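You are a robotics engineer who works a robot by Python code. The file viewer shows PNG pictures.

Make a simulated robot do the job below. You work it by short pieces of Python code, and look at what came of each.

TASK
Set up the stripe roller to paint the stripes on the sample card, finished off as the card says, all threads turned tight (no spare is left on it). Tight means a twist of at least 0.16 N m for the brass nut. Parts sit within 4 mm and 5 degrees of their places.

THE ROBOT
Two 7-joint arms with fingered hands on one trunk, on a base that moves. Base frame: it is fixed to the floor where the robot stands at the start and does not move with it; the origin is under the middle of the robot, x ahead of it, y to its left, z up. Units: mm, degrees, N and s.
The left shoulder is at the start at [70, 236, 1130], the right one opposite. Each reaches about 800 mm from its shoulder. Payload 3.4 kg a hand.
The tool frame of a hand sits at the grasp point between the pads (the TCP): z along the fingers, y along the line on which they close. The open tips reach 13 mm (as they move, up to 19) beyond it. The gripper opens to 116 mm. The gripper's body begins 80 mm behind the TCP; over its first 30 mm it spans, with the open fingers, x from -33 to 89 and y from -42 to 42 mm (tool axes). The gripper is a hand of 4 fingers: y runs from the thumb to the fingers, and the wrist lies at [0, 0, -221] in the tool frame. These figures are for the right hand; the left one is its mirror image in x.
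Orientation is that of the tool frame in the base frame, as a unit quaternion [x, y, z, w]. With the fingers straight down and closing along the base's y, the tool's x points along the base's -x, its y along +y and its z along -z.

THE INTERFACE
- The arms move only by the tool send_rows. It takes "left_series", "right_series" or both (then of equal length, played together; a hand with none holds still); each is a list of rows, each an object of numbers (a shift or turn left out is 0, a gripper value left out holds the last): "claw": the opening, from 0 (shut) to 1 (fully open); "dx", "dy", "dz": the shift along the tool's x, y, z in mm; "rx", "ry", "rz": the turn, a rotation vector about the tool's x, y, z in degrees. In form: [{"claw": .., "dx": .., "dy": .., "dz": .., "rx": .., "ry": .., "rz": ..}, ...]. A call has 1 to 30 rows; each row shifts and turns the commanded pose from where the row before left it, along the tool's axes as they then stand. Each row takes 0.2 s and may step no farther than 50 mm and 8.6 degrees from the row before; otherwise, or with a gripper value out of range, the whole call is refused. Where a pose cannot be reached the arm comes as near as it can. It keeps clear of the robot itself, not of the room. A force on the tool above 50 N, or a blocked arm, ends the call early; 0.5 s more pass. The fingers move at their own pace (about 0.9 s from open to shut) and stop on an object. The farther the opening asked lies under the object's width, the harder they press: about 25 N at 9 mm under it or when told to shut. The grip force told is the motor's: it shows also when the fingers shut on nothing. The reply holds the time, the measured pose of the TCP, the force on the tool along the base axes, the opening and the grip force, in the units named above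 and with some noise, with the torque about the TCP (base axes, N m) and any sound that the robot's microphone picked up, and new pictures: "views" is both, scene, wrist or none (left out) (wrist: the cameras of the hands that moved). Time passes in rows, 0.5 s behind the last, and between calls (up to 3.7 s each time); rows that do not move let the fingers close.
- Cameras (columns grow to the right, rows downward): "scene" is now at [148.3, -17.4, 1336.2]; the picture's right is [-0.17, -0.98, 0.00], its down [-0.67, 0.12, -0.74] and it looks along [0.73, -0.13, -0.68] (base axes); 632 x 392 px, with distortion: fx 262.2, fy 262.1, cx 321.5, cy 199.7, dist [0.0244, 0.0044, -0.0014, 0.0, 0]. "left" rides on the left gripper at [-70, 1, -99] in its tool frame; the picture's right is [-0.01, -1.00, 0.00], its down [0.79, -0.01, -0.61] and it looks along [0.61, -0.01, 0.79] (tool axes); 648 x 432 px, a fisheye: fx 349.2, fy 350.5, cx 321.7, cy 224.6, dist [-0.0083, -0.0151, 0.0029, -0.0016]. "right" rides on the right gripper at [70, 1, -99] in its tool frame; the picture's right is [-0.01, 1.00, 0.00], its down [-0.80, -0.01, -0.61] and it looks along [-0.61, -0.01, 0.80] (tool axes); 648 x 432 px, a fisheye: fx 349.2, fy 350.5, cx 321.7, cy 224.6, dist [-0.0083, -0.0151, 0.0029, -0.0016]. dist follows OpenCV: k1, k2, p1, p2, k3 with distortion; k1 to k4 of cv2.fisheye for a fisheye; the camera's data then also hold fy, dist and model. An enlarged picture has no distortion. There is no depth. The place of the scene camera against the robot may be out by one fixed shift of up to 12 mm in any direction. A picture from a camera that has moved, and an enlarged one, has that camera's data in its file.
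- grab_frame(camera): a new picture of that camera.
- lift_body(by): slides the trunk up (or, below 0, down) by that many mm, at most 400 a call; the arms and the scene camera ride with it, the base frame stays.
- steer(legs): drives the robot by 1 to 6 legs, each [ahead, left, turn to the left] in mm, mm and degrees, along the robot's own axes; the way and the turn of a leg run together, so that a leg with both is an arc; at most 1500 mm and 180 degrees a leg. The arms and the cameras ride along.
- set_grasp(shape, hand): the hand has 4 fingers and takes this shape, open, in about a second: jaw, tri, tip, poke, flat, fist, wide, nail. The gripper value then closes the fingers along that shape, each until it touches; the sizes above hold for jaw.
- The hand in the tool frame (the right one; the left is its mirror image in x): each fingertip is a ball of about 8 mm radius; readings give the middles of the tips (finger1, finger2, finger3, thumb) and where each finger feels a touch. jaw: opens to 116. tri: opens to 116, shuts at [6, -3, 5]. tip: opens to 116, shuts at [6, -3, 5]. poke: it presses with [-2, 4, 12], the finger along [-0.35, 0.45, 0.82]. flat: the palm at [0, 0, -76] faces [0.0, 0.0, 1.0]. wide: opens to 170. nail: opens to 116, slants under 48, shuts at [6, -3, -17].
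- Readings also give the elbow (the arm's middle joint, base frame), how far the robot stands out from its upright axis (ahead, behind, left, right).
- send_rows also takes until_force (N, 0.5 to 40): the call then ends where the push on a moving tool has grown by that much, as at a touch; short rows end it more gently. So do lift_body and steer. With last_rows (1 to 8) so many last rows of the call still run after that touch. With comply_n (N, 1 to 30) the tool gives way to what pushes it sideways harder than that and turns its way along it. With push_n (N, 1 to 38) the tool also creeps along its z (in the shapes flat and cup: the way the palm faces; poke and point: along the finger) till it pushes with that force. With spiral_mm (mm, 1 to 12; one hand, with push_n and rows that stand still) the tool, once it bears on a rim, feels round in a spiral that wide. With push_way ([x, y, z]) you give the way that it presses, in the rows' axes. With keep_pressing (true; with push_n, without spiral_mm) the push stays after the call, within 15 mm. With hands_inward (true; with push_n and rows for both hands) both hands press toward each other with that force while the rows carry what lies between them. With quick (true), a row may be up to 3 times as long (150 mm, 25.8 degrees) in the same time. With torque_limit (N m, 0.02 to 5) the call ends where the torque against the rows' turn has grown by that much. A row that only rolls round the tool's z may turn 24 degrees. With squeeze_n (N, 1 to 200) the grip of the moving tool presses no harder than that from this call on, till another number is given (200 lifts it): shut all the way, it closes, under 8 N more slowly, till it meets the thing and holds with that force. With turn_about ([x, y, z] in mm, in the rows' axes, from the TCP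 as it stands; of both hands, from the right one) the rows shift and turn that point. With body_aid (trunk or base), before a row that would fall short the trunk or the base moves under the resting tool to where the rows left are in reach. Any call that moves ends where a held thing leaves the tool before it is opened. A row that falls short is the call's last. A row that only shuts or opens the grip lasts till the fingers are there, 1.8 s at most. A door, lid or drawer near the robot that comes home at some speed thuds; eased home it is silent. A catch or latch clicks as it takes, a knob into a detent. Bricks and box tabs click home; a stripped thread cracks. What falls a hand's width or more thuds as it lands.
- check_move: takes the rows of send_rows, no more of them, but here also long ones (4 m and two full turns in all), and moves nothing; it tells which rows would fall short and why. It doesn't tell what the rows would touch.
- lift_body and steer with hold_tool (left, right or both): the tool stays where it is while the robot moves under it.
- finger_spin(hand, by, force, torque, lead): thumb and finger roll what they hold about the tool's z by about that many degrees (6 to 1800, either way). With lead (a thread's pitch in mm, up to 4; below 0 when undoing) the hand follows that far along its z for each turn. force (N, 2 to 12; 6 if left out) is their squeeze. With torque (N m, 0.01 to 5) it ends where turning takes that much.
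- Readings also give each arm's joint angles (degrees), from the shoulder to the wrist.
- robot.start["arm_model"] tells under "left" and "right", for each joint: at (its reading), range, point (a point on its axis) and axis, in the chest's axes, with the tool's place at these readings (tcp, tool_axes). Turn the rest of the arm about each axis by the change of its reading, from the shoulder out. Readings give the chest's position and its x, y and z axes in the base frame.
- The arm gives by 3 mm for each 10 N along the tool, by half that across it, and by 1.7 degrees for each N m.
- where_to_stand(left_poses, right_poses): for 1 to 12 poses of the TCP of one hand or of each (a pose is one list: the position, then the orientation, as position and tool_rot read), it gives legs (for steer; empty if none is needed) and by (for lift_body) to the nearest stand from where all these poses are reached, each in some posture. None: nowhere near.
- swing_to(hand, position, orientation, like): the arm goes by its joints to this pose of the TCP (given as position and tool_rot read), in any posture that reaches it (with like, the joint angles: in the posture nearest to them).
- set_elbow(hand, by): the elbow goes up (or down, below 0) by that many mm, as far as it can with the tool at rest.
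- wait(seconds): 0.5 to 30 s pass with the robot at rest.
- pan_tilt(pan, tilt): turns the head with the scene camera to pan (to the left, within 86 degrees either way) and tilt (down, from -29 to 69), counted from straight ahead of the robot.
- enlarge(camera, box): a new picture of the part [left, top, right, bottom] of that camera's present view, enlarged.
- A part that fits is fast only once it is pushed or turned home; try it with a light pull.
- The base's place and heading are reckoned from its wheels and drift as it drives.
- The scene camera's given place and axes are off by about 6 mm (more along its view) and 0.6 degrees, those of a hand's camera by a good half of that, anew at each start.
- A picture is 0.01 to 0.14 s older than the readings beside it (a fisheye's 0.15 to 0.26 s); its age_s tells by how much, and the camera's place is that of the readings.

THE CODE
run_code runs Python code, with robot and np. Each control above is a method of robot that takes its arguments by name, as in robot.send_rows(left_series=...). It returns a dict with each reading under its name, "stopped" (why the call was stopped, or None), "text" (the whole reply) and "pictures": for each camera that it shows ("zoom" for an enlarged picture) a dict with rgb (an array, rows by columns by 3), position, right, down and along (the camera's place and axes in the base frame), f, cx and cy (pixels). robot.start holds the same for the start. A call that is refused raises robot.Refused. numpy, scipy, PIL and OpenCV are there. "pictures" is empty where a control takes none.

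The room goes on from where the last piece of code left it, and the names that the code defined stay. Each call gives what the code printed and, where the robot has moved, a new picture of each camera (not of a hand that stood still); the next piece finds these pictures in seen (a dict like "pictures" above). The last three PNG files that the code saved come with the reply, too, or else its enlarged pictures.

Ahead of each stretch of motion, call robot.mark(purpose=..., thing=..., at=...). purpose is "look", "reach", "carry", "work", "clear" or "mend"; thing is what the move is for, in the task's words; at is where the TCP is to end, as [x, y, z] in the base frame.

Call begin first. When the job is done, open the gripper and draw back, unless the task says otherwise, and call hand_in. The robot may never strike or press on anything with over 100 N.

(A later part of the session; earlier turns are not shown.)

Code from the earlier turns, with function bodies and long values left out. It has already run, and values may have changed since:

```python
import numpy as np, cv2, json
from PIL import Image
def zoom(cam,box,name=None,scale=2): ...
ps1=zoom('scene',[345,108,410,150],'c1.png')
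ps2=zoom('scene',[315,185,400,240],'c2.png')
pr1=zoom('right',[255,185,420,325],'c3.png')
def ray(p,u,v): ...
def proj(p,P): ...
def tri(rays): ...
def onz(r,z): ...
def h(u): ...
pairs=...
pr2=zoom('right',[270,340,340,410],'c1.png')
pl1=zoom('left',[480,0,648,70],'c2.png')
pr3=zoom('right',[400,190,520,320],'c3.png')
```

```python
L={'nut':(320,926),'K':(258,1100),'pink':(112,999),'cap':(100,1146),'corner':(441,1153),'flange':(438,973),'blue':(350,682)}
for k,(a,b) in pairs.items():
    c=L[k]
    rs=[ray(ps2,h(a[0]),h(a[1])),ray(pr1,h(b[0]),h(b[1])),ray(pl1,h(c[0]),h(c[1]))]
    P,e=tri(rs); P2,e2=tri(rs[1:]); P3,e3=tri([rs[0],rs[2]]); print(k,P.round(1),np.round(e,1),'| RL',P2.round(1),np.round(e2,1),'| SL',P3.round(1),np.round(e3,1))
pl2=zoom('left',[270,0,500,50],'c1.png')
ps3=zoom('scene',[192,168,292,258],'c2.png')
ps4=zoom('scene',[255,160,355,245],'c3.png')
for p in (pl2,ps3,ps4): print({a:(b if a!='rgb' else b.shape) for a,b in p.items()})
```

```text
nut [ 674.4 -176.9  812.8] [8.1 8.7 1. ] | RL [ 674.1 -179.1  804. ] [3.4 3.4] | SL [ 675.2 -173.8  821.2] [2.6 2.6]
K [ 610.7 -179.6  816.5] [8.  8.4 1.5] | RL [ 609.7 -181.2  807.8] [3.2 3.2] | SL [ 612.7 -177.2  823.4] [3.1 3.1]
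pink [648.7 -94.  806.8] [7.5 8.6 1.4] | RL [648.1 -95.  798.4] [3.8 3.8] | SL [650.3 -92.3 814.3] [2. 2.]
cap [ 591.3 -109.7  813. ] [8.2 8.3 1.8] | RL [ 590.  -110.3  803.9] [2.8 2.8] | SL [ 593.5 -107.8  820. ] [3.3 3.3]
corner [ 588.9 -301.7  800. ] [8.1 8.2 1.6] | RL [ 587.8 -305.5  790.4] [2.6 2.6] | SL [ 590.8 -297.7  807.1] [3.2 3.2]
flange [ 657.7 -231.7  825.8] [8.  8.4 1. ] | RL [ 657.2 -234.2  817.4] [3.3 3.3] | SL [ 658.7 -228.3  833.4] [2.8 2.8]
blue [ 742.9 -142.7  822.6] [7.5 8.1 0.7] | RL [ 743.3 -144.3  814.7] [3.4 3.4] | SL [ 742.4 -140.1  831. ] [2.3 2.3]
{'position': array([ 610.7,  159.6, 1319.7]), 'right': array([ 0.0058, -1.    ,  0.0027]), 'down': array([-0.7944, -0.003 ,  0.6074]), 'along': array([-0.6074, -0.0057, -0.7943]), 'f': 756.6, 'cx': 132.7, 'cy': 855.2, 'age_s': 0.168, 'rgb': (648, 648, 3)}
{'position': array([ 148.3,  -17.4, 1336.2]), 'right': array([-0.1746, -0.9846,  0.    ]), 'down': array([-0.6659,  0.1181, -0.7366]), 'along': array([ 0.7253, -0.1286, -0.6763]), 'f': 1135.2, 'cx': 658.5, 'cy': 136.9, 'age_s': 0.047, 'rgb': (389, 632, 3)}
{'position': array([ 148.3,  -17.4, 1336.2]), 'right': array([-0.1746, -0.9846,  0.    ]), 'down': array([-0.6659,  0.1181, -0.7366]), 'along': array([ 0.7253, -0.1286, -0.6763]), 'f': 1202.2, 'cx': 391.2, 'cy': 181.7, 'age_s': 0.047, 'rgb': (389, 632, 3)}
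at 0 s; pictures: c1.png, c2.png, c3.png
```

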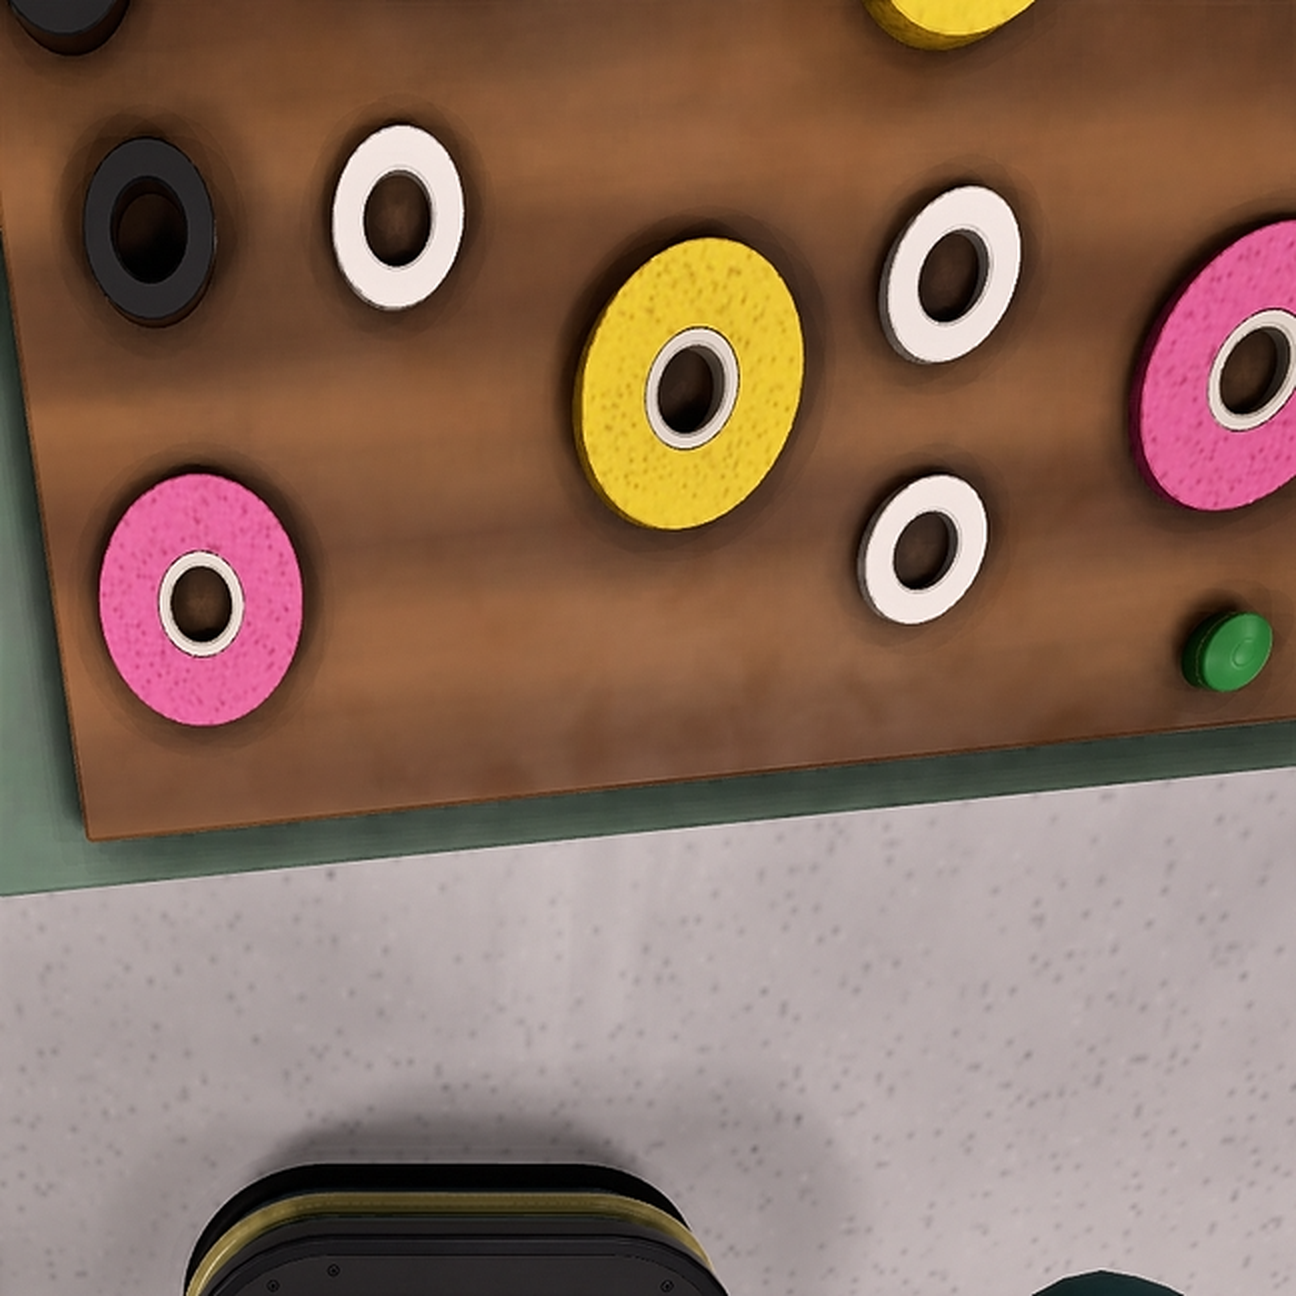

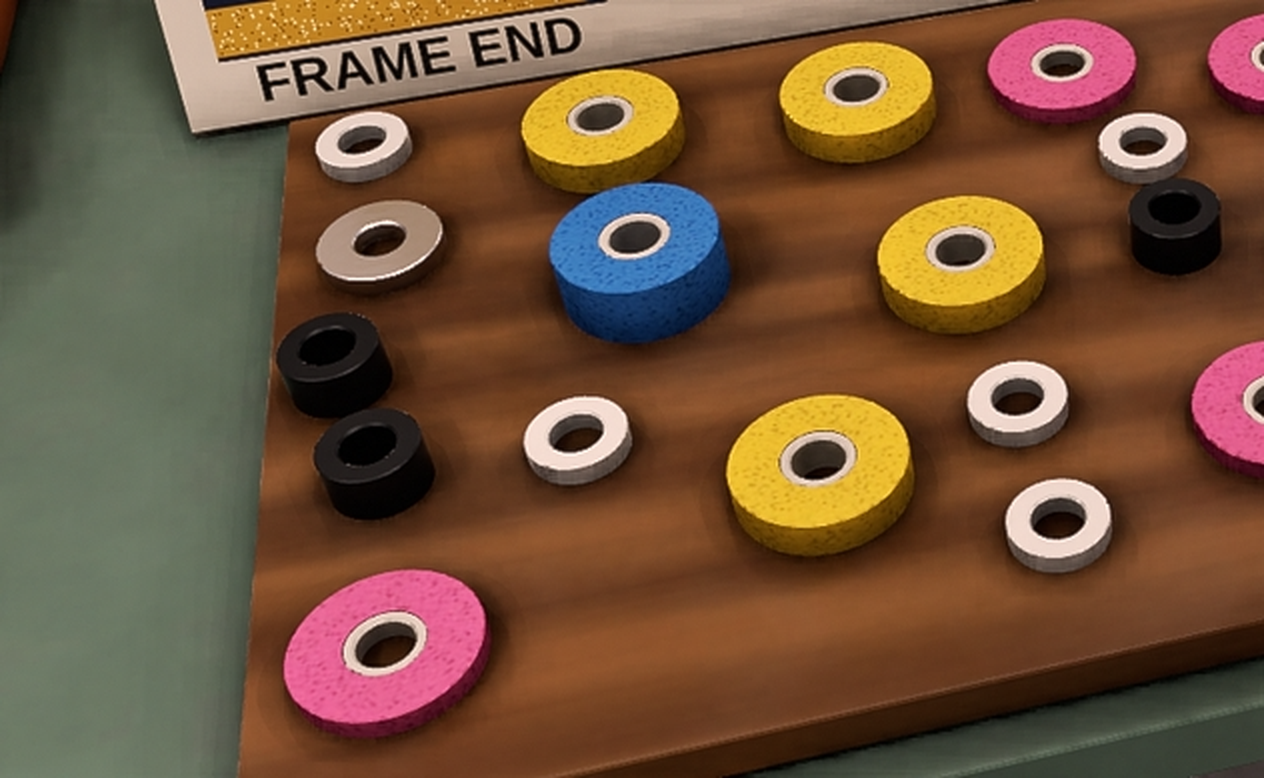

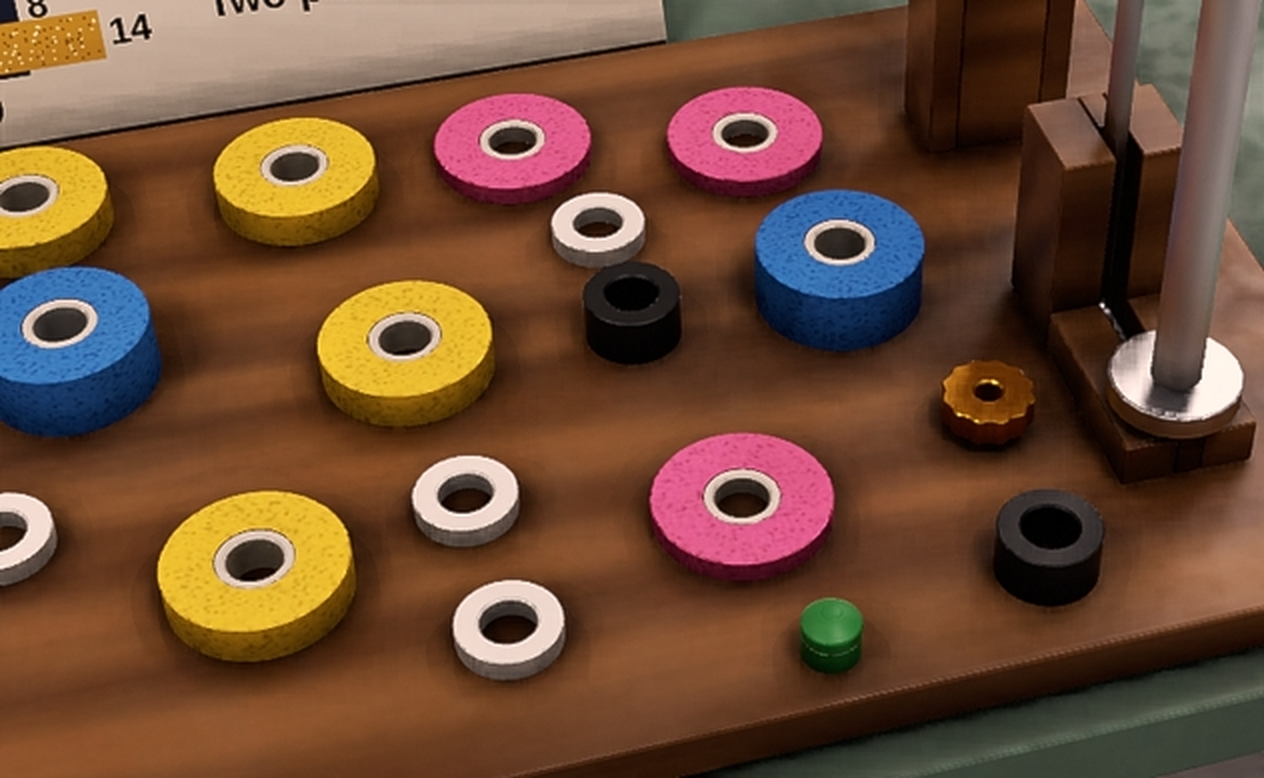

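```python
from scipy.optimize import least_squares
from scipy.spatial.transform import Rotation as R
H={'W':8,'P':8,'Y':14,'B':24,'K':18}
obs0=[]
def add(cam,p,d):
    for k,(u,v) in d.items(): obs0.append((cam,p,k,h(u),h(v)))
add('scene',ps3,dict(Wa=(363,140),washer=(380,240),Ka=(328,346),Kb=(368,444),Pa=(385,643),Wb=(577,433),Ya=(600,116),Ba=(634,236),Yb=(856,86),Yc=(960,249),Yd=(818,458),Wc=(1018,396),Wd=(1058,518),Pb=(1061,63),We=(1142,141),Kc=(1173,207)))
add('scene',ps4,dict(Pc=(745,133),Bb=(839,242),Pd=(742,496)))
add('scene',ps2,dict(nut=(440,249),Kd=(538,459),cap=(199,594),corner=(1168,518),flange=(731,226)))
add('scene',ps1,dict(tip=(627,150),shoulder=(593,367)))
add('right',pr1,dict(Kd=(651,352),nut=(654,572),Pd=(1038,462),cap=(996,262),Bb=(795,820),Kc=(1092,778),We=(1080,891),Pc=(837,1001),Pb=(1149,1025),flange=(404,556),corner=(55,226)))
add('right',pr3,dict(Wd=(345,242),Wc=(328,470),Yc=(336,742),Yb=(392,1046)))
add('right',pr2,dict(tip=(600,916),shoulder=(617,552)))
add('left',pl1,dict(Pb=(191,251),Pc=(409,315),We=(189,513),Kc=(159,708),Bb=(350,682),nut=(320,926),Pd=(112,999),Kd=(258,1100),flange=(438,973),corner=(441,1153),shoulder=(1228,857)))
add('left',pl2,dict(Kb=(149,229),Wb=(398,218),Pa=(201,603),Yd=(692,388),Wc=(953,276),Wd=(925,550),cap=(1243,649)))
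names=sorted({o[2] for o in obs0}); cams=['scene','right','left']
def cam_adj(p,c):
    q=dict(p); Rm=R.from_rotvec(np.radians(c[3:6])).as_matrix()
    q['position']=p['position']+c[:3]
    for a in('right','down','along'): q[a]=Rm@p[a]
    return q
def res(x):
    zb=x[0]; C=x[1:19].reshape(3,6); P=x[19:].reshape(-1,3); r=[]
    for cam,p,k,u,v in obs0:
        q=cam_adj(p,C[cams.index(cam)]); r+=list((proj(q,P[names.index(k)])-[u,v])/0.8)
    for i,(sp,sr) in enumerate([(7,0.5),(2.5,0.35),(2.5,0.35)]): r+=list(C[i,:3]/sp)+list(C[i,3:]/sr)
    for i,k in enumerate(names):
        if k[0] in H and len(k)==2: r.append((P[i,2]-zb-H[k[0]])/0.2)
        if k=='corner': r.append((P[i,2]-zb)/0.5)
        if k=='washer': r.append((P[i,2]-zb-5)/1)
    return np.array(r)
x0=[795]+[0]*18
for k in names:
    o=[o for o in obs0 if o[2]==k][0]; x0+=list(onz(ray(o[1],o[3],o[4]),1060 if k in('tip','shoulder') else 810))
s=least_squares(res,x0); print(s.cost); x=s.x; zb=x[0]; C0=x[1:19].reshape(3,6); PT={k:x[19+3*i:22+3*i].copy() for i,k in enumerate(names)}
print('zb',zb); print(C0.round(2))
for k in names: print(k,PT[k].round(1))
def width(p,cam,k,px): 
    q=cam_adj(p,C0[cams.index(cam)]); return px/2/p['f']*((PT[k]-q['position'])@q['along'])
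print('ring',width(pr1,'right','Pd',258),'hole',width(pr1,'right','Pd',79),'spacer',width(pr1,'right','Kd',152),'hole',width(pr1,'right','Kd',88),'nut',width(pr1,'right','nut',131),'hole',width(pr1,'right','nut',36),'cap',width(pr1,'right','cap',91),'flange',width(pr1,'right','flange',195))
print('shaft',width(pr2,'right','shoulder',198),'stud',width(pr2,'right','tip',105))
S0=cam_adj(robot.start['pictures']['scene'],C0[0]); L0=cam_adj(robot.start['pictures']['left'],C0[2]); R0=cam_adj(robot.start['pictures']['right'],C0[1])
for n,uv,z in [('table FR',(430,224),zb-15),('table FL',(0,316),zb-15),('leg R',(372,316),0),('leg R2',(386,311),0),('leg L',(150,386),0),('side leg',(453,293),0),('card BL',(190,183),zb-15),('card BR',(310,164),zb-15),('table back',(330,125),zb-15)]:
    print(n,onz(ray(S0,*uv),z).round(0))
for n,uv,z in [('base front',(362,104),100),('base front',(362,104),250),('base l',(303,150),150),('base r',(426,150),150)]:
    print(n,onz(ray(L0,*uv),z).round(0))
print('card BR',tri([ray(cam_adj(ps4,C0[0]),h(666),h(41)),ray(cam_adj(pr1,C0[1]),h(860),h(1150))]))
```

```text
13.844911729763105
zb 798.3420722548068
[[-5.83  5.35 -6.13 -0.06  0.03 -0.5 ]
 [ 2.48 -1.37 -1.85  0.28 -0.55 -0.04]
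 [-1.74  0.68  2.63  0.05  0.18 -0.02]]
Ba [746.2 108.9 822.3]
Bb [ 740.8 -142.9  822.4]
Ka [716.6 205.6 816.3]
Kb [669.3 187.8 816.3]
Kc [734.9 -72.6 816.3]
Kd [ 608.1 -179.4  816.4]
Pa [596.5 177.2 806.4]
Pb [837.3 -43.4 806.4]
Pc [ 826.1 -125.8  806.3]
Pd [646.7 -93.9 806.3]
Wa [837.  211.5 806.3]
Wb [672.7 127.3 806.3]
Wc [663.3 -11.5 806.4]
Wd [609.1 -19.1 806.3]
We [785.2 -67.6 806.3]
Ya [827.7 125.7 812.3]
Yb [828.8  33.7 812.4]
Yc [731.5   1.8 812.3]
Yd [641.5  51.4 812.4]
cap [ 588.2 -109.9  814.3]
corner [ 586.8 -301.3  798.7]
flange [ 655.1 -231.5  825.4]
nut [ 672.2 -176.9  812.4]
shoulder [ 655.8 -231.1 1048.9]
tip [ 655.7 -231.3 1076.8]
washer [782.7 200.3 803.3]
ring 56.04713462625182 hole 17.16171951734067 spacer 31.182422212798382 hole 18.0529812810938 nut 29.004351648898517 hole 7.970661521834708 cap 18.29489461254736 flange 41.63119848532504
shaft 15.57410657443029 stud 7.778338579940038
table FR [ 573. -401.  783.]
table FL [504. 577. 783.]
leg R [ 666. -370.    0.]
leg R2 [ 678. -449.    0.]
leg L [565. 635.   0.]
side leg [ 707. -837.    0.]
card BL [885. 288. 783.]
card BR [ 922. -116.  783.]
table back [1203. -249.  783.]
base front [218.  10. 100.]
base front [266.  28. 250.]
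base l [ 53. 224. 150.]
base r [  64. -241.  150.]
card BR (array([ 920.410807  , -110.75441232,  783.46445742]), [0.1384982523164548, 0.13849825231627785])
at 0 s; pictures: none, as the robot has not moved
```

```python
AM=robot.start['arm_model']
def fk(q,side='right'):
    m=AM[side]; Rm=np.eye(3); t=np.zeros(3); pts=[]
    for i in range(7):
        a=np.array(m['axis'][i]); a=a/np.linalg.norm(a); p=np.array(m['point'][i])
        pts.append(Rm@p+t)
        Ri=R.from_rotvec(a*np.radians(q[i]-m['at'][i])).as_matrix()
        t=Rm@(p-Ri@p)+t; Rm=Rm@Ri
    return Rm@np.array(m['tcp'])+t, Rm@np.array(m['tool_axes']).T, pts
def Rdown(yaw): return R.from_euler('z',yaw,degrees=True)*R.from_quat([0,1,0,0])
def ik(P,Rt,q0,side='right',w=0.02):
    rg=np.array(AM[side]['range']); mid=rg.mean(1); half=(rg[:,1]-rg[:,0])/2
    def f(q):
        p,Rm,_=fk(q,side)
        return np.r_[p-P,np.degrees(R.from_matrix(Rm@Rt.T).as_rotvec())*3,((q-mid)/half)**3*1.0,(q-q0)*0.002]
    s=least_squares(f,np.clip(q0,rg[:,0]+.1,rg[:,1]-.1),bounds=(rg[:,0],rg[:,1]),max_nfev=60)
    return s.x,np.linalg.norm(s.fun[:6])
q0=np.array(AM['right']['at'])
for stand in [(320,170,0,1190),(300,150,15,1190)]:
    print(stand)
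    Rb=R.from_euler('z',stand[2],degrees=True); o=np.array([stand[0],stand[1],stand[3]])
    for k,P in [('Wa',[837,211,812]),('Pa',[596,177,812]),('Wd',[609,-19,812]),('Pc',[826,-126,812]),('cap',[588,-110,812]),('top',[656,-231,1110]),('in',[656,-231,1020])]:
        for yaw in (0,-40,40):
            q,e=ik(Rb.inv().apply(np.array(P)-o),(Rb.inv()*Rdown(yaw)).as_matrix(),q0)
            print(k,yaw,q.round(0),round(e,1),(Rb.apply(fk(q)[2][3])+o).round(0))
poses=[list(P)+list(Rdown(0).as_quat()) for P in ([837,211,812],[596,177,812],[609,-19,812],[826,-126,812],[588,-110,812],[656,-231,1110],[656,-231,1020])]
print(robot.where_to_stand(right_poses=poses)['text'])
p=zoom('left',[230,80,500,420],'c1.png',1.3)
p=zoom('scene',[0,0,420,260],'c2.png',1.6)
```

```text
(320, 170, 0, 1190)
Wa 0 [-66. 147.  44. 112. -88.  26. 163.] 164.7 [ 615. -198. 1270.]
Wa -40 [-66. 147.  41. 107. -61.  23. 172.] 169.1 [ 615. -199. 1269.]
Wa 40 [-66. 147.  44. 112. -88.  26. 123.] 164.7 [ 615. -198. 1270.]
Pa 0 [-66. 147.  41. 132. -89.  31. 172.] 107.7 [ 615. -199. 1269.]
Pa -40 [-66. 147.  33. 126. -56.  20. 172.] 126.1 [ 614. -202. 1266.]
Pa 40 [ -66.  147.   41.  137. -106.   33.  153.] 104.2 [ 615. -199. 1269.]
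Wd 0 [ -66.  137.   29.  133. -104.   44.  172.] 14.6 [ 589. -242. 1253.]
Wd -40 [-56. 147.  12. 126. -63.  22. 172.] 50.8 [ 595. -210. 1299.]
Wd 40 [ -66.  142.   28.  135. -112.   44.  145.] 0.0 [ 601. -225. 1258.]
Pc 0 [-66. 147.  21.  89. -57.  37. 117.] 13.5 [ 613. -206. 1262.]
Pc -40 [-66. 147.  21.  89. -57.  37. 157.] 13.5 [ 613. -206. 1262.]
Pc 40 [-66. 147.  21.  89. -57.  37.  77.] 13.5 [ 613. -206. 1262.]
cap 0 [ -53.  110.   11.  139. -118.   53.  160.] 0.0 [ 484. -320. 1228.]
cap -40 [-46. 147.  -7. 132. -71.  14. 172.] 30.4 [ 571. -218. 1327.]
cap 40 [ -51.  115.    8.  139. -117.   49.  122.] 0.0 [ 497. -313. 1242.]
top 0 [ 22. 122. -12. 118. -58.  87. 108.] 0.0 [ 359. -300. 1331.]
top -40 [ 21. 126. -13. 118. -55.  84. 146.] 0.0 [ 357. -291. 1346.]
top 40 [ 23. 121. -12. 118. -59.  88.  68.] 0.0 [ 360. -303. 1327.]
in 0 [ 21. 117. -24. 125. -69.  75. 111.] 0.0 [ 370. -314. 1308.]
in -40 [ 17. 122. -23. 125. -65.  71. 149.] 0.0 [ 373. -303. 1329.]
in 40 [ 22. 116. -24. 125. -70.  76.  72.] 0.0 [ 370. -316. 1303.]
(300, 150, 15, 1190)
Wa 0 [-66. 147.  38. 105. -80.  30. 166.] 103.5 [ 680. -131. 1268.]
Wa -40 [-66. 147.  34.  99. -51.  27. 172.] 111.1 [ 680. -132. 1266.]
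Wa 40 [-66. 147.  38. 105. -80.  30. 126.] 103.5 [ 680. -131. 1268.]
Pa 0 [-66. 147.  36. 127. -79.  32. 172.] 79.5 [ 680. -132. 1267.]
Pa -40 [-66. 147.  26. 123. -45.  17. 172.] 104.3 [ 680. -135. 1263.]
Pa 40 [ -66.  147.   38.  135. -106.   36.  164.] 68.1 [ 680. -131. 1268.]
Wd 0 [ -66.  104.   25.  141. -118.   58.  172.] 15.0 [ 573. -292. 1199.]
Wd -40 [-48. 147.  -7. 133. -56.   9. 172.] 48.0 [ 646. -158. 1323.]
Wd 40 [ -61.  122.   17.  142. -122.   50.  151.] 0.0 [ 626. -242. 1241.]
Pc 0 [-60. 129.  14.  94. -66.  41. 124.] 0.0 [ 640. -220. 1256.]
Pc -40 [-58. 133.   9.  94. -60.  37. 161.] 0.0 [ 647. -205. 1267.]
Pc 40 [-60. 128.  15.  94. -68.  42.  85.] 0.0 [ 639. -223. 1253.]
cap 0 [  21.  103.  -70.  144. -125.   53.  161.] 2.4 [ 493. -324. 1227.]
cap -40 [-29. 120. -27. 144.  52. -36.  39.] 2.6 [ 568. -274. 1289.]
cap 40 [ -11.  109.  -41.  144. -125.   45.  128.] 2.5 [ 528. -307. 1257.]
top 0 [ 57. 131. -43. 125. -61.  94. 109.] 0.0 [ 362. -305. 1298.]
top -40 [ 53. 133. -42. 125. -59.  91. 147.] 0.0 [ 359. -298. 1311.]
top 40 [ 57. 130. -43. 125. -62.  94.  69.] 0.0 [ 363. -307. 1294.]
in 0 [ 58. 129. -60. 131. -73.  81. 111.] 0.0 [ 365. -312. 1283.]
in -40 [ 53. 131. -58. 131. -70.  77. 150.] 0.0 [ 366. -306. 1299.]
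in 40 [ 60. 129. -61. 131. -73.  81.  71.] 0.0 [ 365. -313. 1279.]
legs: [[375.0, 300.0, 0.0]]
by: 100.0
at 0 s; pictures: scene, c1.png, c2.png
```

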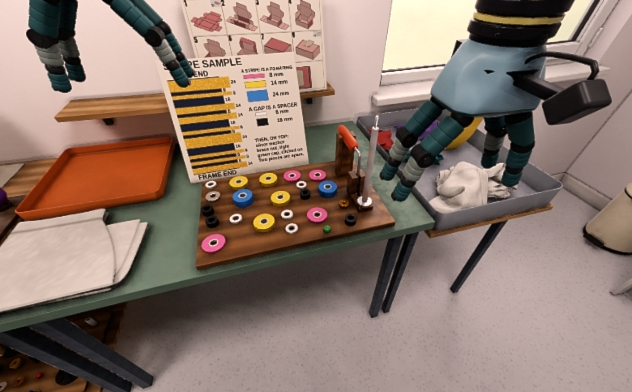

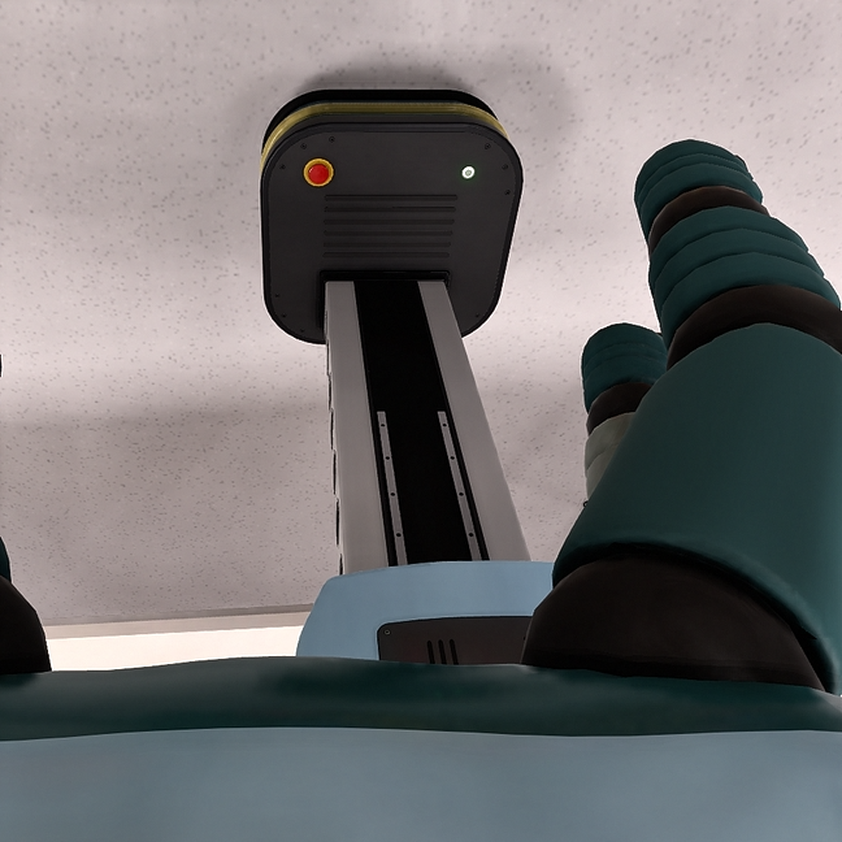

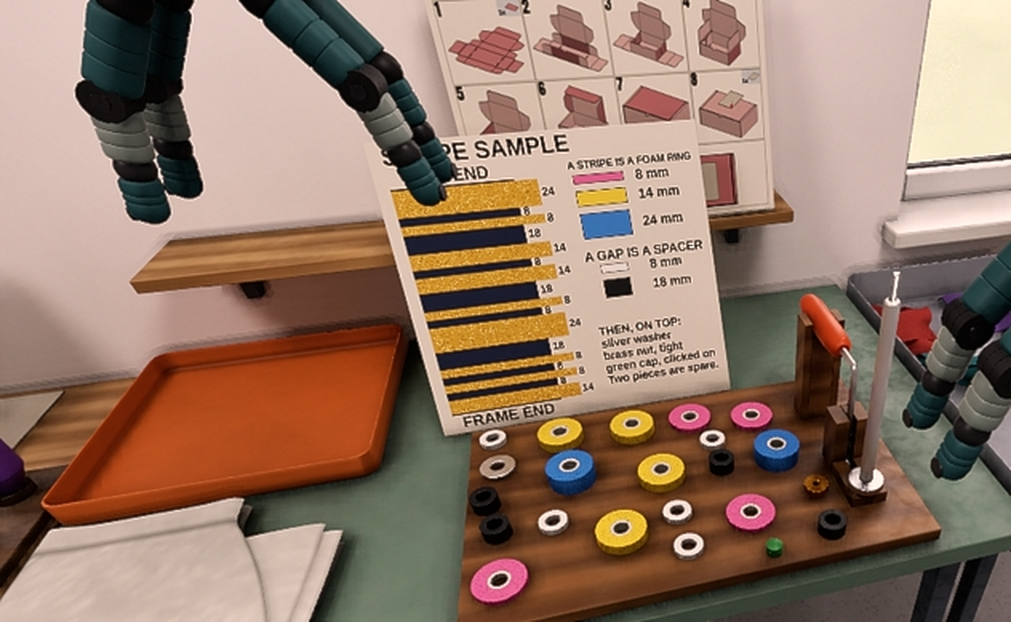

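```python
rng=np.random.default_rng(0)
rg=np.array(AM['right']['range'])
stand=(330,200,0,1230)
Rb=R.from_euler('z',stand[2],degrees=True); o=np.array([stand[0],stand[1],stand[3]])
sol=[]
for i in range(30):
    q,e=ik(Rb.inv().apply(np.array([700,0,860])-o),(Rb.inv()*Rdown(0)).as_matrix(),rng.uniform(rg[:,0],rg[:,1]))
    if e<0.5 and not any(np.abs(q-s).max()<15 for s in sol): sol.append(q); print(q.round(0),(Rb.apply(fk(q)[2][3])+o).round(0))
```

```text
[-66. 142.  32. 120. -93.  44. 163.] [ 612. -193. 1300.]
[  37.   54.  -61.  120. -122.   90.  148.] [ 517. -244. 1097.]
[ 30.  51. -52. 120.  54. -94. -35.] [ 506. -235. 1076.]
[  60.   58.  -86.  120. -114.   79.  153.] [ 544. -253. 1149.]
at 0 s; pictures: none, as the robot has not moved
```

```python
qn=np.array([60,58,-86,120,-114,79,153.])
for stand in [(330,230,0,1230),(300,230,0,1280),(320,200,12,1260)]:
    print(stand)
    Rb=R.from_euler('z',stand[2],degrees=True); o=np.array([stand[0],stand[1],stand[3]])
    for k,P in [('Wa',[837,211,812]),('Pa',[596,177,812]),('Wd',[609,-19,812]),('Pc',[826,-126,812]),('cap',[588,-110,812]),('nut',[672,-177,812]),('top',[656,-231,1110]),('in',[656,-231,1020])]:
        for yaw in (30,):
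            q,e=ik(Rb.inv().apply(np.array(P)-o),(Rb.inv()*Rdown(yaw)).as_matrix(),qn)
            print(k,yaw,q.round(0),round(e,1),(Rb.apply(fk(q)[2][3])+o).round(0))
```

```text
(330, 230, 0, 1230)
Wa 30 [  69.    7.  -96.   60. -104.   73.  116.] 0.0 [ 653.  -12. 1130.]
Pa 30 [  49.   32.  -94.  121. -133.   87.  152.] 0.0 [ 584. -126. 1068.]
Wd 30 [  32.   73.  -74.  132. -130.   72.  123.] 0.0 [ 459. -260. 1145.]
Pc 30 [  62.   55.  -86.   77. -102.   69.   84.] 0.0 [ 558. -213. 1149.]
cap 30 [  18.   92.  -64.  131. -123.   56.  110.] 0.0 [ 415. -280. 1218.]
nut 30 [  31.   85.  -66.  110. -108.   60.   89.] 0.0 [ 433. -276. 1194.]
top 30 [ 33. 119. -30. 115. -66.  85.  69.] 0.0 [ 352. -252. 1345.]
in 30 [ 37. 112. -46. 119. -77.  76.  72.] 0.0 [ 361. -266. 1311.]
(300, 230, 0, 1280)
Wa 30 [  63.   -7.  -93.   29. -104.   67.   99.] 0.0 [ 605.   57. 1158.]
Pa 30 [  46.   29.  -93.  109. -135.   80.  144.] 0.0 [ 548. -116. 1104.]
Wd 30 [  33.   65.  -78.  118. -131.   67.  119.] 0.0 [ 450. -242. 1167.]
Pc 30 [  60.   43.  -86.   57. -100.   64.   75.] 0.0 [ 558. -171. 1171.]
cap 30 [  21.   80.  -68.  118. -125.   56.  107.] 0.0 [ 404. -270. 1216.]
nut 30 [  37.   74.  -74.   96. -109.   57.   86.] 0.0 [ 435. -261. 1205.]
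top 30 [ 28. 109. -29. 112. -75.  84.  72.] 0.0 [ 355. -269. 1357.]
in 30 [ 30. 102. -44. 113. -85.  74.  75.] 0.0 [ 366. -277. 1323.]
(320, 200, 12, 1260)
Wa 30 [  65.   19.  -94.   66. -108.   70.  123.] 0.0 [ 684.  -28. 1146.]
Pa 30 [  36.   37.  -85.  120. -141.   87.  155.] 0.0 [ 603. -125. 1072.]
Wd 30 [  10.   78.  -62.  132. -138.   65.  134.] 0.0 [ 516. -268. 1183.]
Pc 30 [  48.   68.  -78.   85. -103.   62.   90.] 0.0 [ 582. -235. 1180.]
cap 30 [  17.   97.  -78.  132. -135.   44.  128.] 0.0 [ 496. -284. 1266.]
nut 30 [  14.   96.  -65.  113. -109.   42.  100.] 0.0 [ 503. -283. 1264.]
top 30 [ 63. 130. -61. 125. -72.  86.  72.] 0.0 [ 353. -266. 1343.]
in 30 [ 56. 127. -74. 127. -81.  69.  74.] 0.0 [ 372. -270. 1345.]
at 0 s; pictures: none, as the robot has not moved
```

```python
qn2=np.array([70,45,-90,100,-100,90,100.])
for stand in [(330,200,-15,1280),(340,230,-25,1300),(350,200,-20,1330),(330,170,-10,1300)]:
    print(stand)
    Rb=R.from_euler('z',stand[2],degrees=True); o=np.array([stand[0],stand[1],stand[3]])
    for k,P in [('Wa',[837,211,812]),('Pa',[596,177,812]),('Wd',[609,-19,812]),('Pc',[826,-126,812]),('cap',[588,-110,812]),('top',[656,-231,1110]),('in',[656,-231,1020])]:
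        for yaw in (10,):
            q,e=ik(Rb.inv().apply(np.array(P)-o),(Rb.inv()*Rdown(yaw)).as_matrix(),qn2)
            print(k,yaw,q.round(0),round(e,1),(Rb.apply(fk(q)[2][3])+o).round(0))
r=robot.check_move(right_series=[dict(dz=100)])
print(r['text'])
```

```text
(330, 200, -15, 1280)
Wa 10 [  58.  -23.  -90.   26. -116.   63.  119.] 27.4 [ 566.   31. 1154.]
Pa 10 [  43.   10.  -95.   98. -137.   85.  157.] 0.0 [ 510. -112. 1080.]
Wd 10 [  43.   45.  -87.  112. -132.   76.  137.] 0.0 [ 433. -250. 1126.]
Pc 10 [  64.   18.  -91.   44. -101.   66.   94.] 0.0 [ 552. -163. 1162.]
cap 10 [  38.   61.  -80.  115. -129.   69.  124.] 0.0 [ 374. -288. 1158.]
top 10 [101.  74. -93. 111. -85.  96. 102.] 0.0 [ 366. -318. 1298.]
in 10 [ 81.  74. -87. 111. -94.  86. 102.] 0.0 [ 365. -318. 1266.]
(340, 230, -25, 1300)
Wa 10 [  53.  -23.  -90.   33. -123.   59.  117.] 46.9 [ 533.   27. 1157.]
Pa 10 [  46.    6. -101.   93. -135.   80.  151.] 0.0 [ 478.  -94. 1107.]
Wd 10 [  49.   37.  -93.  102. -130.   72.  128.] 0.0 [ 403. -214. 1144.]
Pc 10 [  62.   -5.  -88.   11. -101.   61.   74.] 13.1 [ 541.  -64. 1175.]
cap 10 [  47.   50.  -88.  103. -126.   67.  115.] 0.0 [ 350. -247. 1166.]
top 10 [101.  59. -98.  99. -84.  90.  95.] 0.0 [ 355. -280. 1328.]
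in 10 [ 85.  59. -93.  98. -94.  82.  95.] 0.0 [ 358. -280. 1283.]
(350, 200, -20, 1330)
Wa 10 [  50.  -23.  -90.   29. -124.   56.  120.] 45.5 [ 552.   17. 1177.]
Pa 10 [  41.    5. -101.   88. -140.   78.  155.] 0.0 [ 500.  -99. 1120.]
Wd 10 [  40.   38.  -90.  102. -137.   71.  133.] 0.0 [ 425. -232. 1151.]
Pc 10 [  58.   -3.  -88.   12. -101.   60.   77.] 1.2 [ 565.  -85. 1190.]
cap 10 [  36.   52.  -84.  105. -134.   65.  121.] 0.0 [ 373. -270. 1179.]
top 10 [ 93.  69. -93. 111. -89.  89. 102.] 0.0 [ 364. -318. 1335.]
in 10 [  74.   68.  -88.  109. -100.   80.  102.] 0.0 [ 368. -315. 1297.]
(330, 170, -10, 1300)
Wa 10 [  56.  -23.  -90.   23. -116.   60.  121.] 28.9 [ 576.   23. 1168.]
Pa 10 [  39.    8.  -93.   93. -141.   84.  159.] 0.0 [ 523. -114. 1086.]
Wd 10 [  36.   44.  -83.  112. -138.   76.  141.] 0.0 [ 453. -264. 1127.]
Pc 10 [  61.   24.  -91.   52. -104.   64.  101.] 0.0 [ 565. -198. 1173.]
cap 10 [  28.   60.  -75.  116. -135.   69.  130.] 0.0 [ 396. -308. 1163.]
top 10 [ 89.  82. -84. 120. -87.  95. 108.] 0.0 [ 376. -348. 1303.]
in 10 [ 68.  81. -78. 119. -97.  83. 108.] 0.0 [ 377. -347. 1280.]
every row is in reach
right fingertips at the last pose, as now bent (base frame): [[336.0, -139.0, 1044.0], [374.0, -139.0, 1044.0], [374.0, -271.0, 1044.0], [336.0, -271.0, 1044.0]]
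at 0 s; pictures: scene
```

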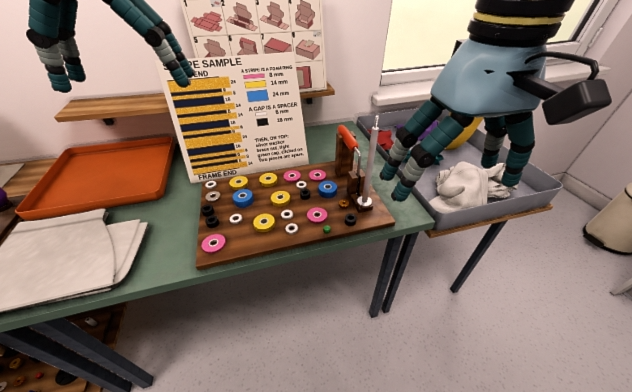

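```python
for stand in [(370,260,-15,1260),(380,280,-20,1260),(350,260,-12,1270)]:
    print(stand)
    Rb=R.from_euler('z',stand[2],degrees=True); o=np.array([stand[0],stand[1],stand[3]])
    for k,P in [('Wa',[837,211,805]),('Pa',[596,177,812]),('Wd',[609,-19,812]),('Pc',[826,-126,812]),('cap',[588,-110,812]),('top',[656,-231,1110]),('in',[656,-231,1020])]:
        for yaw in (10,):
            q,e=ik(Rb.inv().apply(np.array(P)-o),(Rb.inv()*Rdown(yaw)).as_matrix(),qn2)
            print(k,yaw,q.round(0),round(e,1),(Rb.apply(fk(q)[2][3])+o).round(0))
    print('left hand at',Rb.apply([541,159,90])+o)
p=zoom('scene',[0,280,200,392],'c2.png',1.6)
# card top corners
for n,uv in [('TL',(160,61)),('TR',(301,53))]:
    for X in (950,1000): 
        o_,d_=ray(S0,*uv); print(n,(o_+d_*(X-o_[0])/d_[0]).round(0))
```

```text
(370, 260, -15, 1260)
Wa 10 [  62.  -10.  -95.   45. -110.   71.  125.] 0.0 [ 618.   28. 1134.]
Pa 10 [  40.   25.  -92.  116. -141.   89.  157.] 0.0 [ 511. -115. 1060.]
Wd 10 [  36.   61.  -79.  123. -132.   74.  131.] 0.0 [ 411. -227. 1136.]
Pc 10 [  64.   35.  -90.   62. -102.   67.   95.] 0.0 [ 550. -169. 1156.]
cap 10 [  29.   75.  -71.  121. -125.   64.  116.] 0.0 [ 360. -248. 1181.]
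top 10 [ 94.  84. -82. 109. -85. 101.  91.] 0.0 [ 359. -259. 1269.]
in 10 [ 71.  85. -74. 111. -92.  88.  91.] 0.0 [ 353. -259. 1252.]
left hand at [ 933.71810019  273.56110298 1350.        ]
(380, 280, -20, 1260)
Wa 10 [  61.  -13.  -95.   43. -111.   71.  121.] 0.0 [ 607.   43. 1134.]
Pa 10 [  52.   24. -104.  116. -134.   82.  160.] 0.0 [ 525. -113. 1095.]
Wd 10 [  41.   59.  -83.  120. -130.   73.  126.] 0.0 [ 394. -209. 1138.]
Pc 10 [  65.   28.  -91.   54. -101.   68.   88.] 0.0 [ 546. -139. 1154.]
cap 10 [  36.   72.  -76.  117. -123.   65.  110.] 0.0 [ 344. -225. 1175.]
top 10 [102.  77. -92. 104. -85.  99.  87.] 0.0 [ 356. -239. 1279.]
in 10 [ 82.  78. -84. 105. -92.  88.  87.] 0.0 [ 351. -239. 1252.]
left hand at [ 942.75491063  244.37822917 1350.        ]
(350, 260, -12, 1270)
Wa 10 [  61.  -11.  -95.   38. -109.   69.  121.] 0.0 [ 609.   46. 1143.]
Pa 10 [  39.   26.  -90.  113. -141.   87.  156.] 0.0 [ 506. -112. 1071.]
Wd 10 [  35.   61.  -78.  120. -132.   72.  131.] 0.0 [ 413. -224. 1144.]
Pc 10 [  63.   34.  -89.   56. -101.   66.   92.] 0.0 [ 551. -157. 1162.]
cap 10 [  27.   75.  -70.  118. -125.   62.  117.] 0.0 [ 365. -247. 1190.]
top 10 [ 88.  86. -77. 108. -87. 100.  91.] 0.0 [ 358. -259. 1275.]
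in 10 [ 65.  86. -70. 109. -93.  86.  91.] 0.0 [ 353. -259. 1261.]
left hand at [ 912.23581084  303.04524378 1360.        ]
TL [ 950.  258. 1128.]
TL [1000.  275. 1115.]
TR [ 950. -105. 1134.]
TR [1000. -111. 1122.]
at 0 s; pictures: c2.png
```

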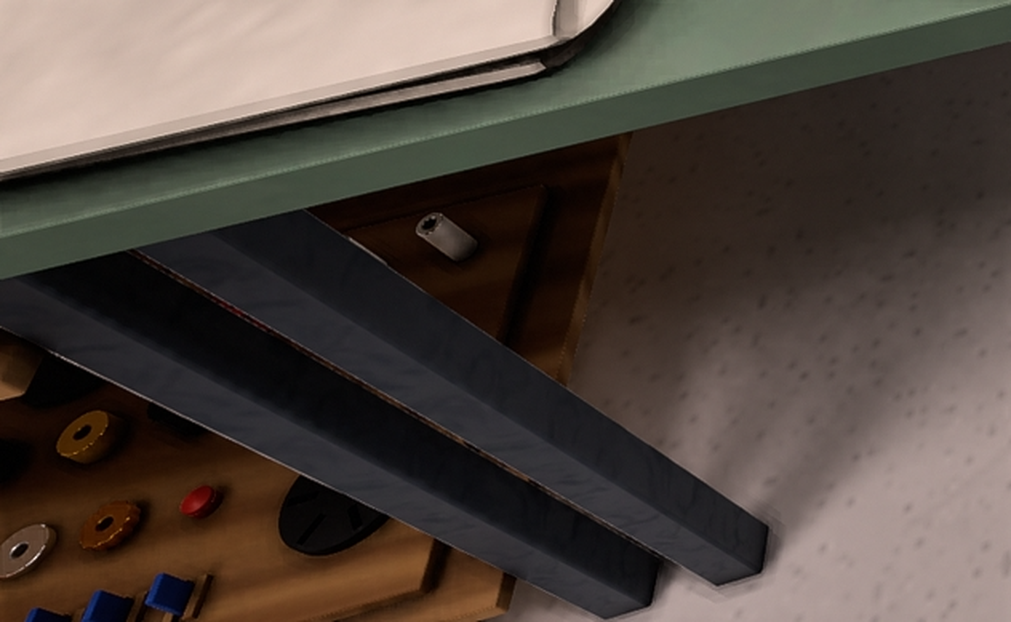

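```python
stand=(370,255,-17,1265)
Rb=R.from_euler('z',stand[2],degrees=True); o=np.array([stand[0],stand[1],stand[3]])
Prel=Rb.inv().apply(np.array([635,45,960])-o); Rrel=Rb.inv()*Rdown(35)
q,e=ik(Prel,Rrel.as_matrix(),qn2); print(Prel,q.round(0),e)
robot.mark(purpose='reach',thing='yellow foam ring',at=[635,45,960])
r=robot.lift_body(by=135); print(r['chest position'],r['stopped'])
r=robot.swing_to(hand='right',position=[float(v) for v in Prel+np.array([0,0,1265])],orientation=[float(v) for v in Rrel.as_quat()],like=[float(v) for v in q])
print(r['text'])
r=robot.set_grasp(shape='nail',hand='right'); print(r['text'])
```

```text
[ 314.81881832 -123.345497   -305.        ] [  81.   48. -100.  133. -105.   82.  124.] 0.008175660410780501
[2.7, -1.5, 1265.2] None
clock: 5.7
left_position: [540.4, 159.8, 1354.7]
left_tool_rot: [-0.001, 1.0, 0.0, -0.001]
left_wrist_force: [0.4, -0.7, 0.2]
left_ft_torque: [0.02, 0.01, 0.03]
left_opening: 116.1
left_grasp_force: 0.0
left_shape: jaw
left_fingertips: [[-19.3, 65.9, 6.0], [19.0, 65.7, 5.3], [18.8, -65.4, 5.0], [-18.1, -66.1, 5.4]]
left_joint angles: [130.1, 10.0, -109.3, 35.8, -57.2, 115.3, -63.6]
left_elbow: [287.2, 254.2, 1434.7]
right_position: [316.4, -123.8, 959.0]
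right_tool_rot: [-0.436, 0.9, -0.001, -0.001]
right_wrist_force: [0.1, -0.3, -0.2]
right_ft_torque: [0.01, -0.02, 0.03]
right_opening: 116.1
right_grasp_force: 0.1
right_shape: jaw
right_fingertips: [[19.5, 65.9, 5.5], [-18.9, 65.9, 4.5], [-18.9, -66.4, 4.6], [18.4, -65.6, 4.9]]
right_joint angles: [79.4, 48.5, -97.7, 134.1, -106.2, 83.9, 125.1]
right_elbow: [271.0, -423.0, 1224.9]
trunk travel left (down, up): [-772.0, 168.0]
robot x, y, heading: [-2.6, -0.5, 0.1]
stands out: [636.0, 263.0, 328.0, 487.0]
chest position: [3.7, 0.7, 1264.9]
chest axes: [[1.0, 0.0, -0.0028], [0.0, 1.0, 0.0003], [0.0028, -0.0003, 1.0]]
head pan, tilt: [-10.1, 42.4]
clock: 6.6
left_position: [540.4, 159.8, 1354.7]
left_tool_rot: [-0.001, 1.0, 0.0, -0.001]
left_wrist_force: [-0.3, 0.4, -0.5]
left_ft_torque: [0.01, -0.01, -0.01]
left_opening: 116.1
left_grasp_force: 0.1
left_shape: jaw
left_fingertips: [[-19.3, 65.9, 6.0], [19.0, 65.7, 5.3], [18.8, -65.4, 5.0], [-18.1, -66.1, 5.4]]
left_joint angles: [130.1, 10.0, -109.3, 35.8, -57.2, 115.3, -63.6]
left_elbow: [287.2, 254.2, 1434.7]
right_position: [314.3, -123.2, 959.1]
right_tool_rot: [-0.436, 0.9, -0.001, -0.001]
right_wrist_force: [0.5, -0.2, -0.6]
right_ft_torque: [-0.01, 0.0, 0.0]
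right_opening: 116.1
right_grasp_force: 0.0
right_shape: nail
right_fingertips: [[19.5, 65.9, 5.5], [-18.9, 65.9, 4.5], [-18.9, -66.4, 4.6], [18.4, -65.6, 4.9]]
right_joint angles: [79.3, 48.3, -97.7, 134.1, -106.3, 83.9, 125.4]
right_elbow: [269.4, -420.6, 1223.3]
trunk travel left (down, up): [-772.0, 168.0]
robot x, y, heading: [-2.6, -0.5, 0.1]
stands out: [636.0, 263.0, 328.0, 486.0]
chest position: [3.7, 0.7, 1264.9]
chest axes: [[1.0, 0.0, -0.0028], [0.0, 1.0, 0.0003], [0.0028, -0.0003, 1.0]]
head pan, tilt: [-10.1, 42.4]
at 7 s; pictures: scene, right, left
```

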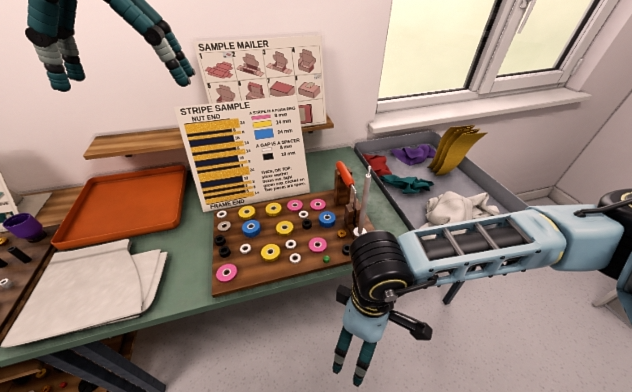

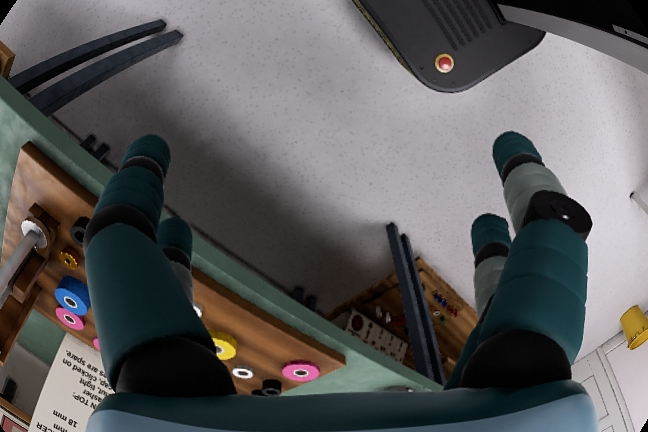

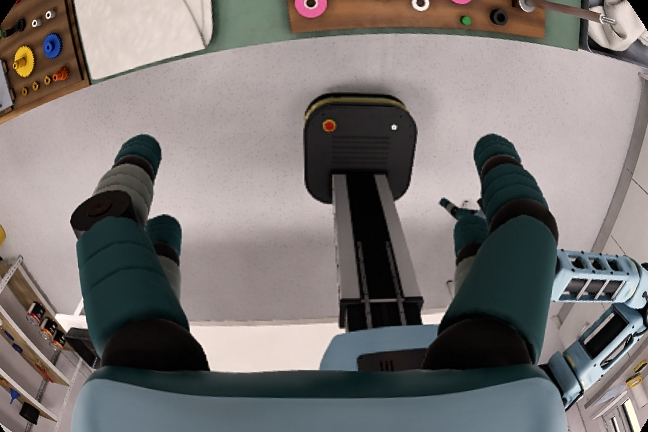

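```python
r=robot.steer(legs=[[331,308,-17]]); print(r['stopped'],r['robot x, y, heading'],r['right_position'],r['right_tool_rot'])
r=robot.pan_tilt(pan=-36,tilt=58); print(r['text'])
```

```text
None [365.2, 237.7, -16.3] [629.1, 31.2, 960.6] [-0.304, 0.953, -0.001, 0.001]
clock: 11.4
left_position: [926.6, 237.8, 1354.0]
left_tool_rot: [0.144, 0.99, 0.0, -0.001]
left_wrist_force: [-0.1, 0.3, 0.7]
left_ft_torque: [0.0, 0.03, -0.01]
left_opening: 116.1
left_grasp_force: 0.0
left_shape: jaw
left_fingertips: [[-19.3, 65.9, 6.0], [19.0, 65.7, 5.3], [18.8, -65.4, 5.0], [-18.1, -66.1, 5.4]]
left_joint angles: [130.0, 10.0, -109.3, 35.6, -57.2, 115.3, -63.7]
left_elbow: [714.0, 401.5, 1434.7]
right_position: [629.3, 30.2, 961.0]
right_tool_rot: [-0.304, 0.953, 0.0, 0.0]
right_wrist_force: [0.0, 0.7, -0.2]
right_ft_torque: [0.01, -0.01, 0.01]
right_opening: 116.1
right_grasp_force: 0.1
right_shape: nail
right_fingertips: [[19.5, 65.9, 5.5], [-18.9, 65.9, 4.5], [-18.9, -66.4, 4.6], [18.4, -65.6, 4.9]]
right_joint angles: [79.3, 48.4, -97.7, 134.1, -106.2, 83.9, 125.3]
right_elbow: [500.7, -243.4, 1220.8]
trunk travel left (down, up): [-771.0, 169.0]
robot x, y, heading: [365.2, 237.8, -16.3]
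stands out: [636.0, 263.0, 328.0, 486.0]
chest position: [367.0, 237.2, 1265.6]
chest axes: [[0.9588, -0.2841, -0.0028], [0.2841, 0.9588, 0.0004], [0.0026, -0.0011, 1.0]]
head pan, tilt: [-35.9, 58.0]
at 11 s; pictures: scene, right, left
```

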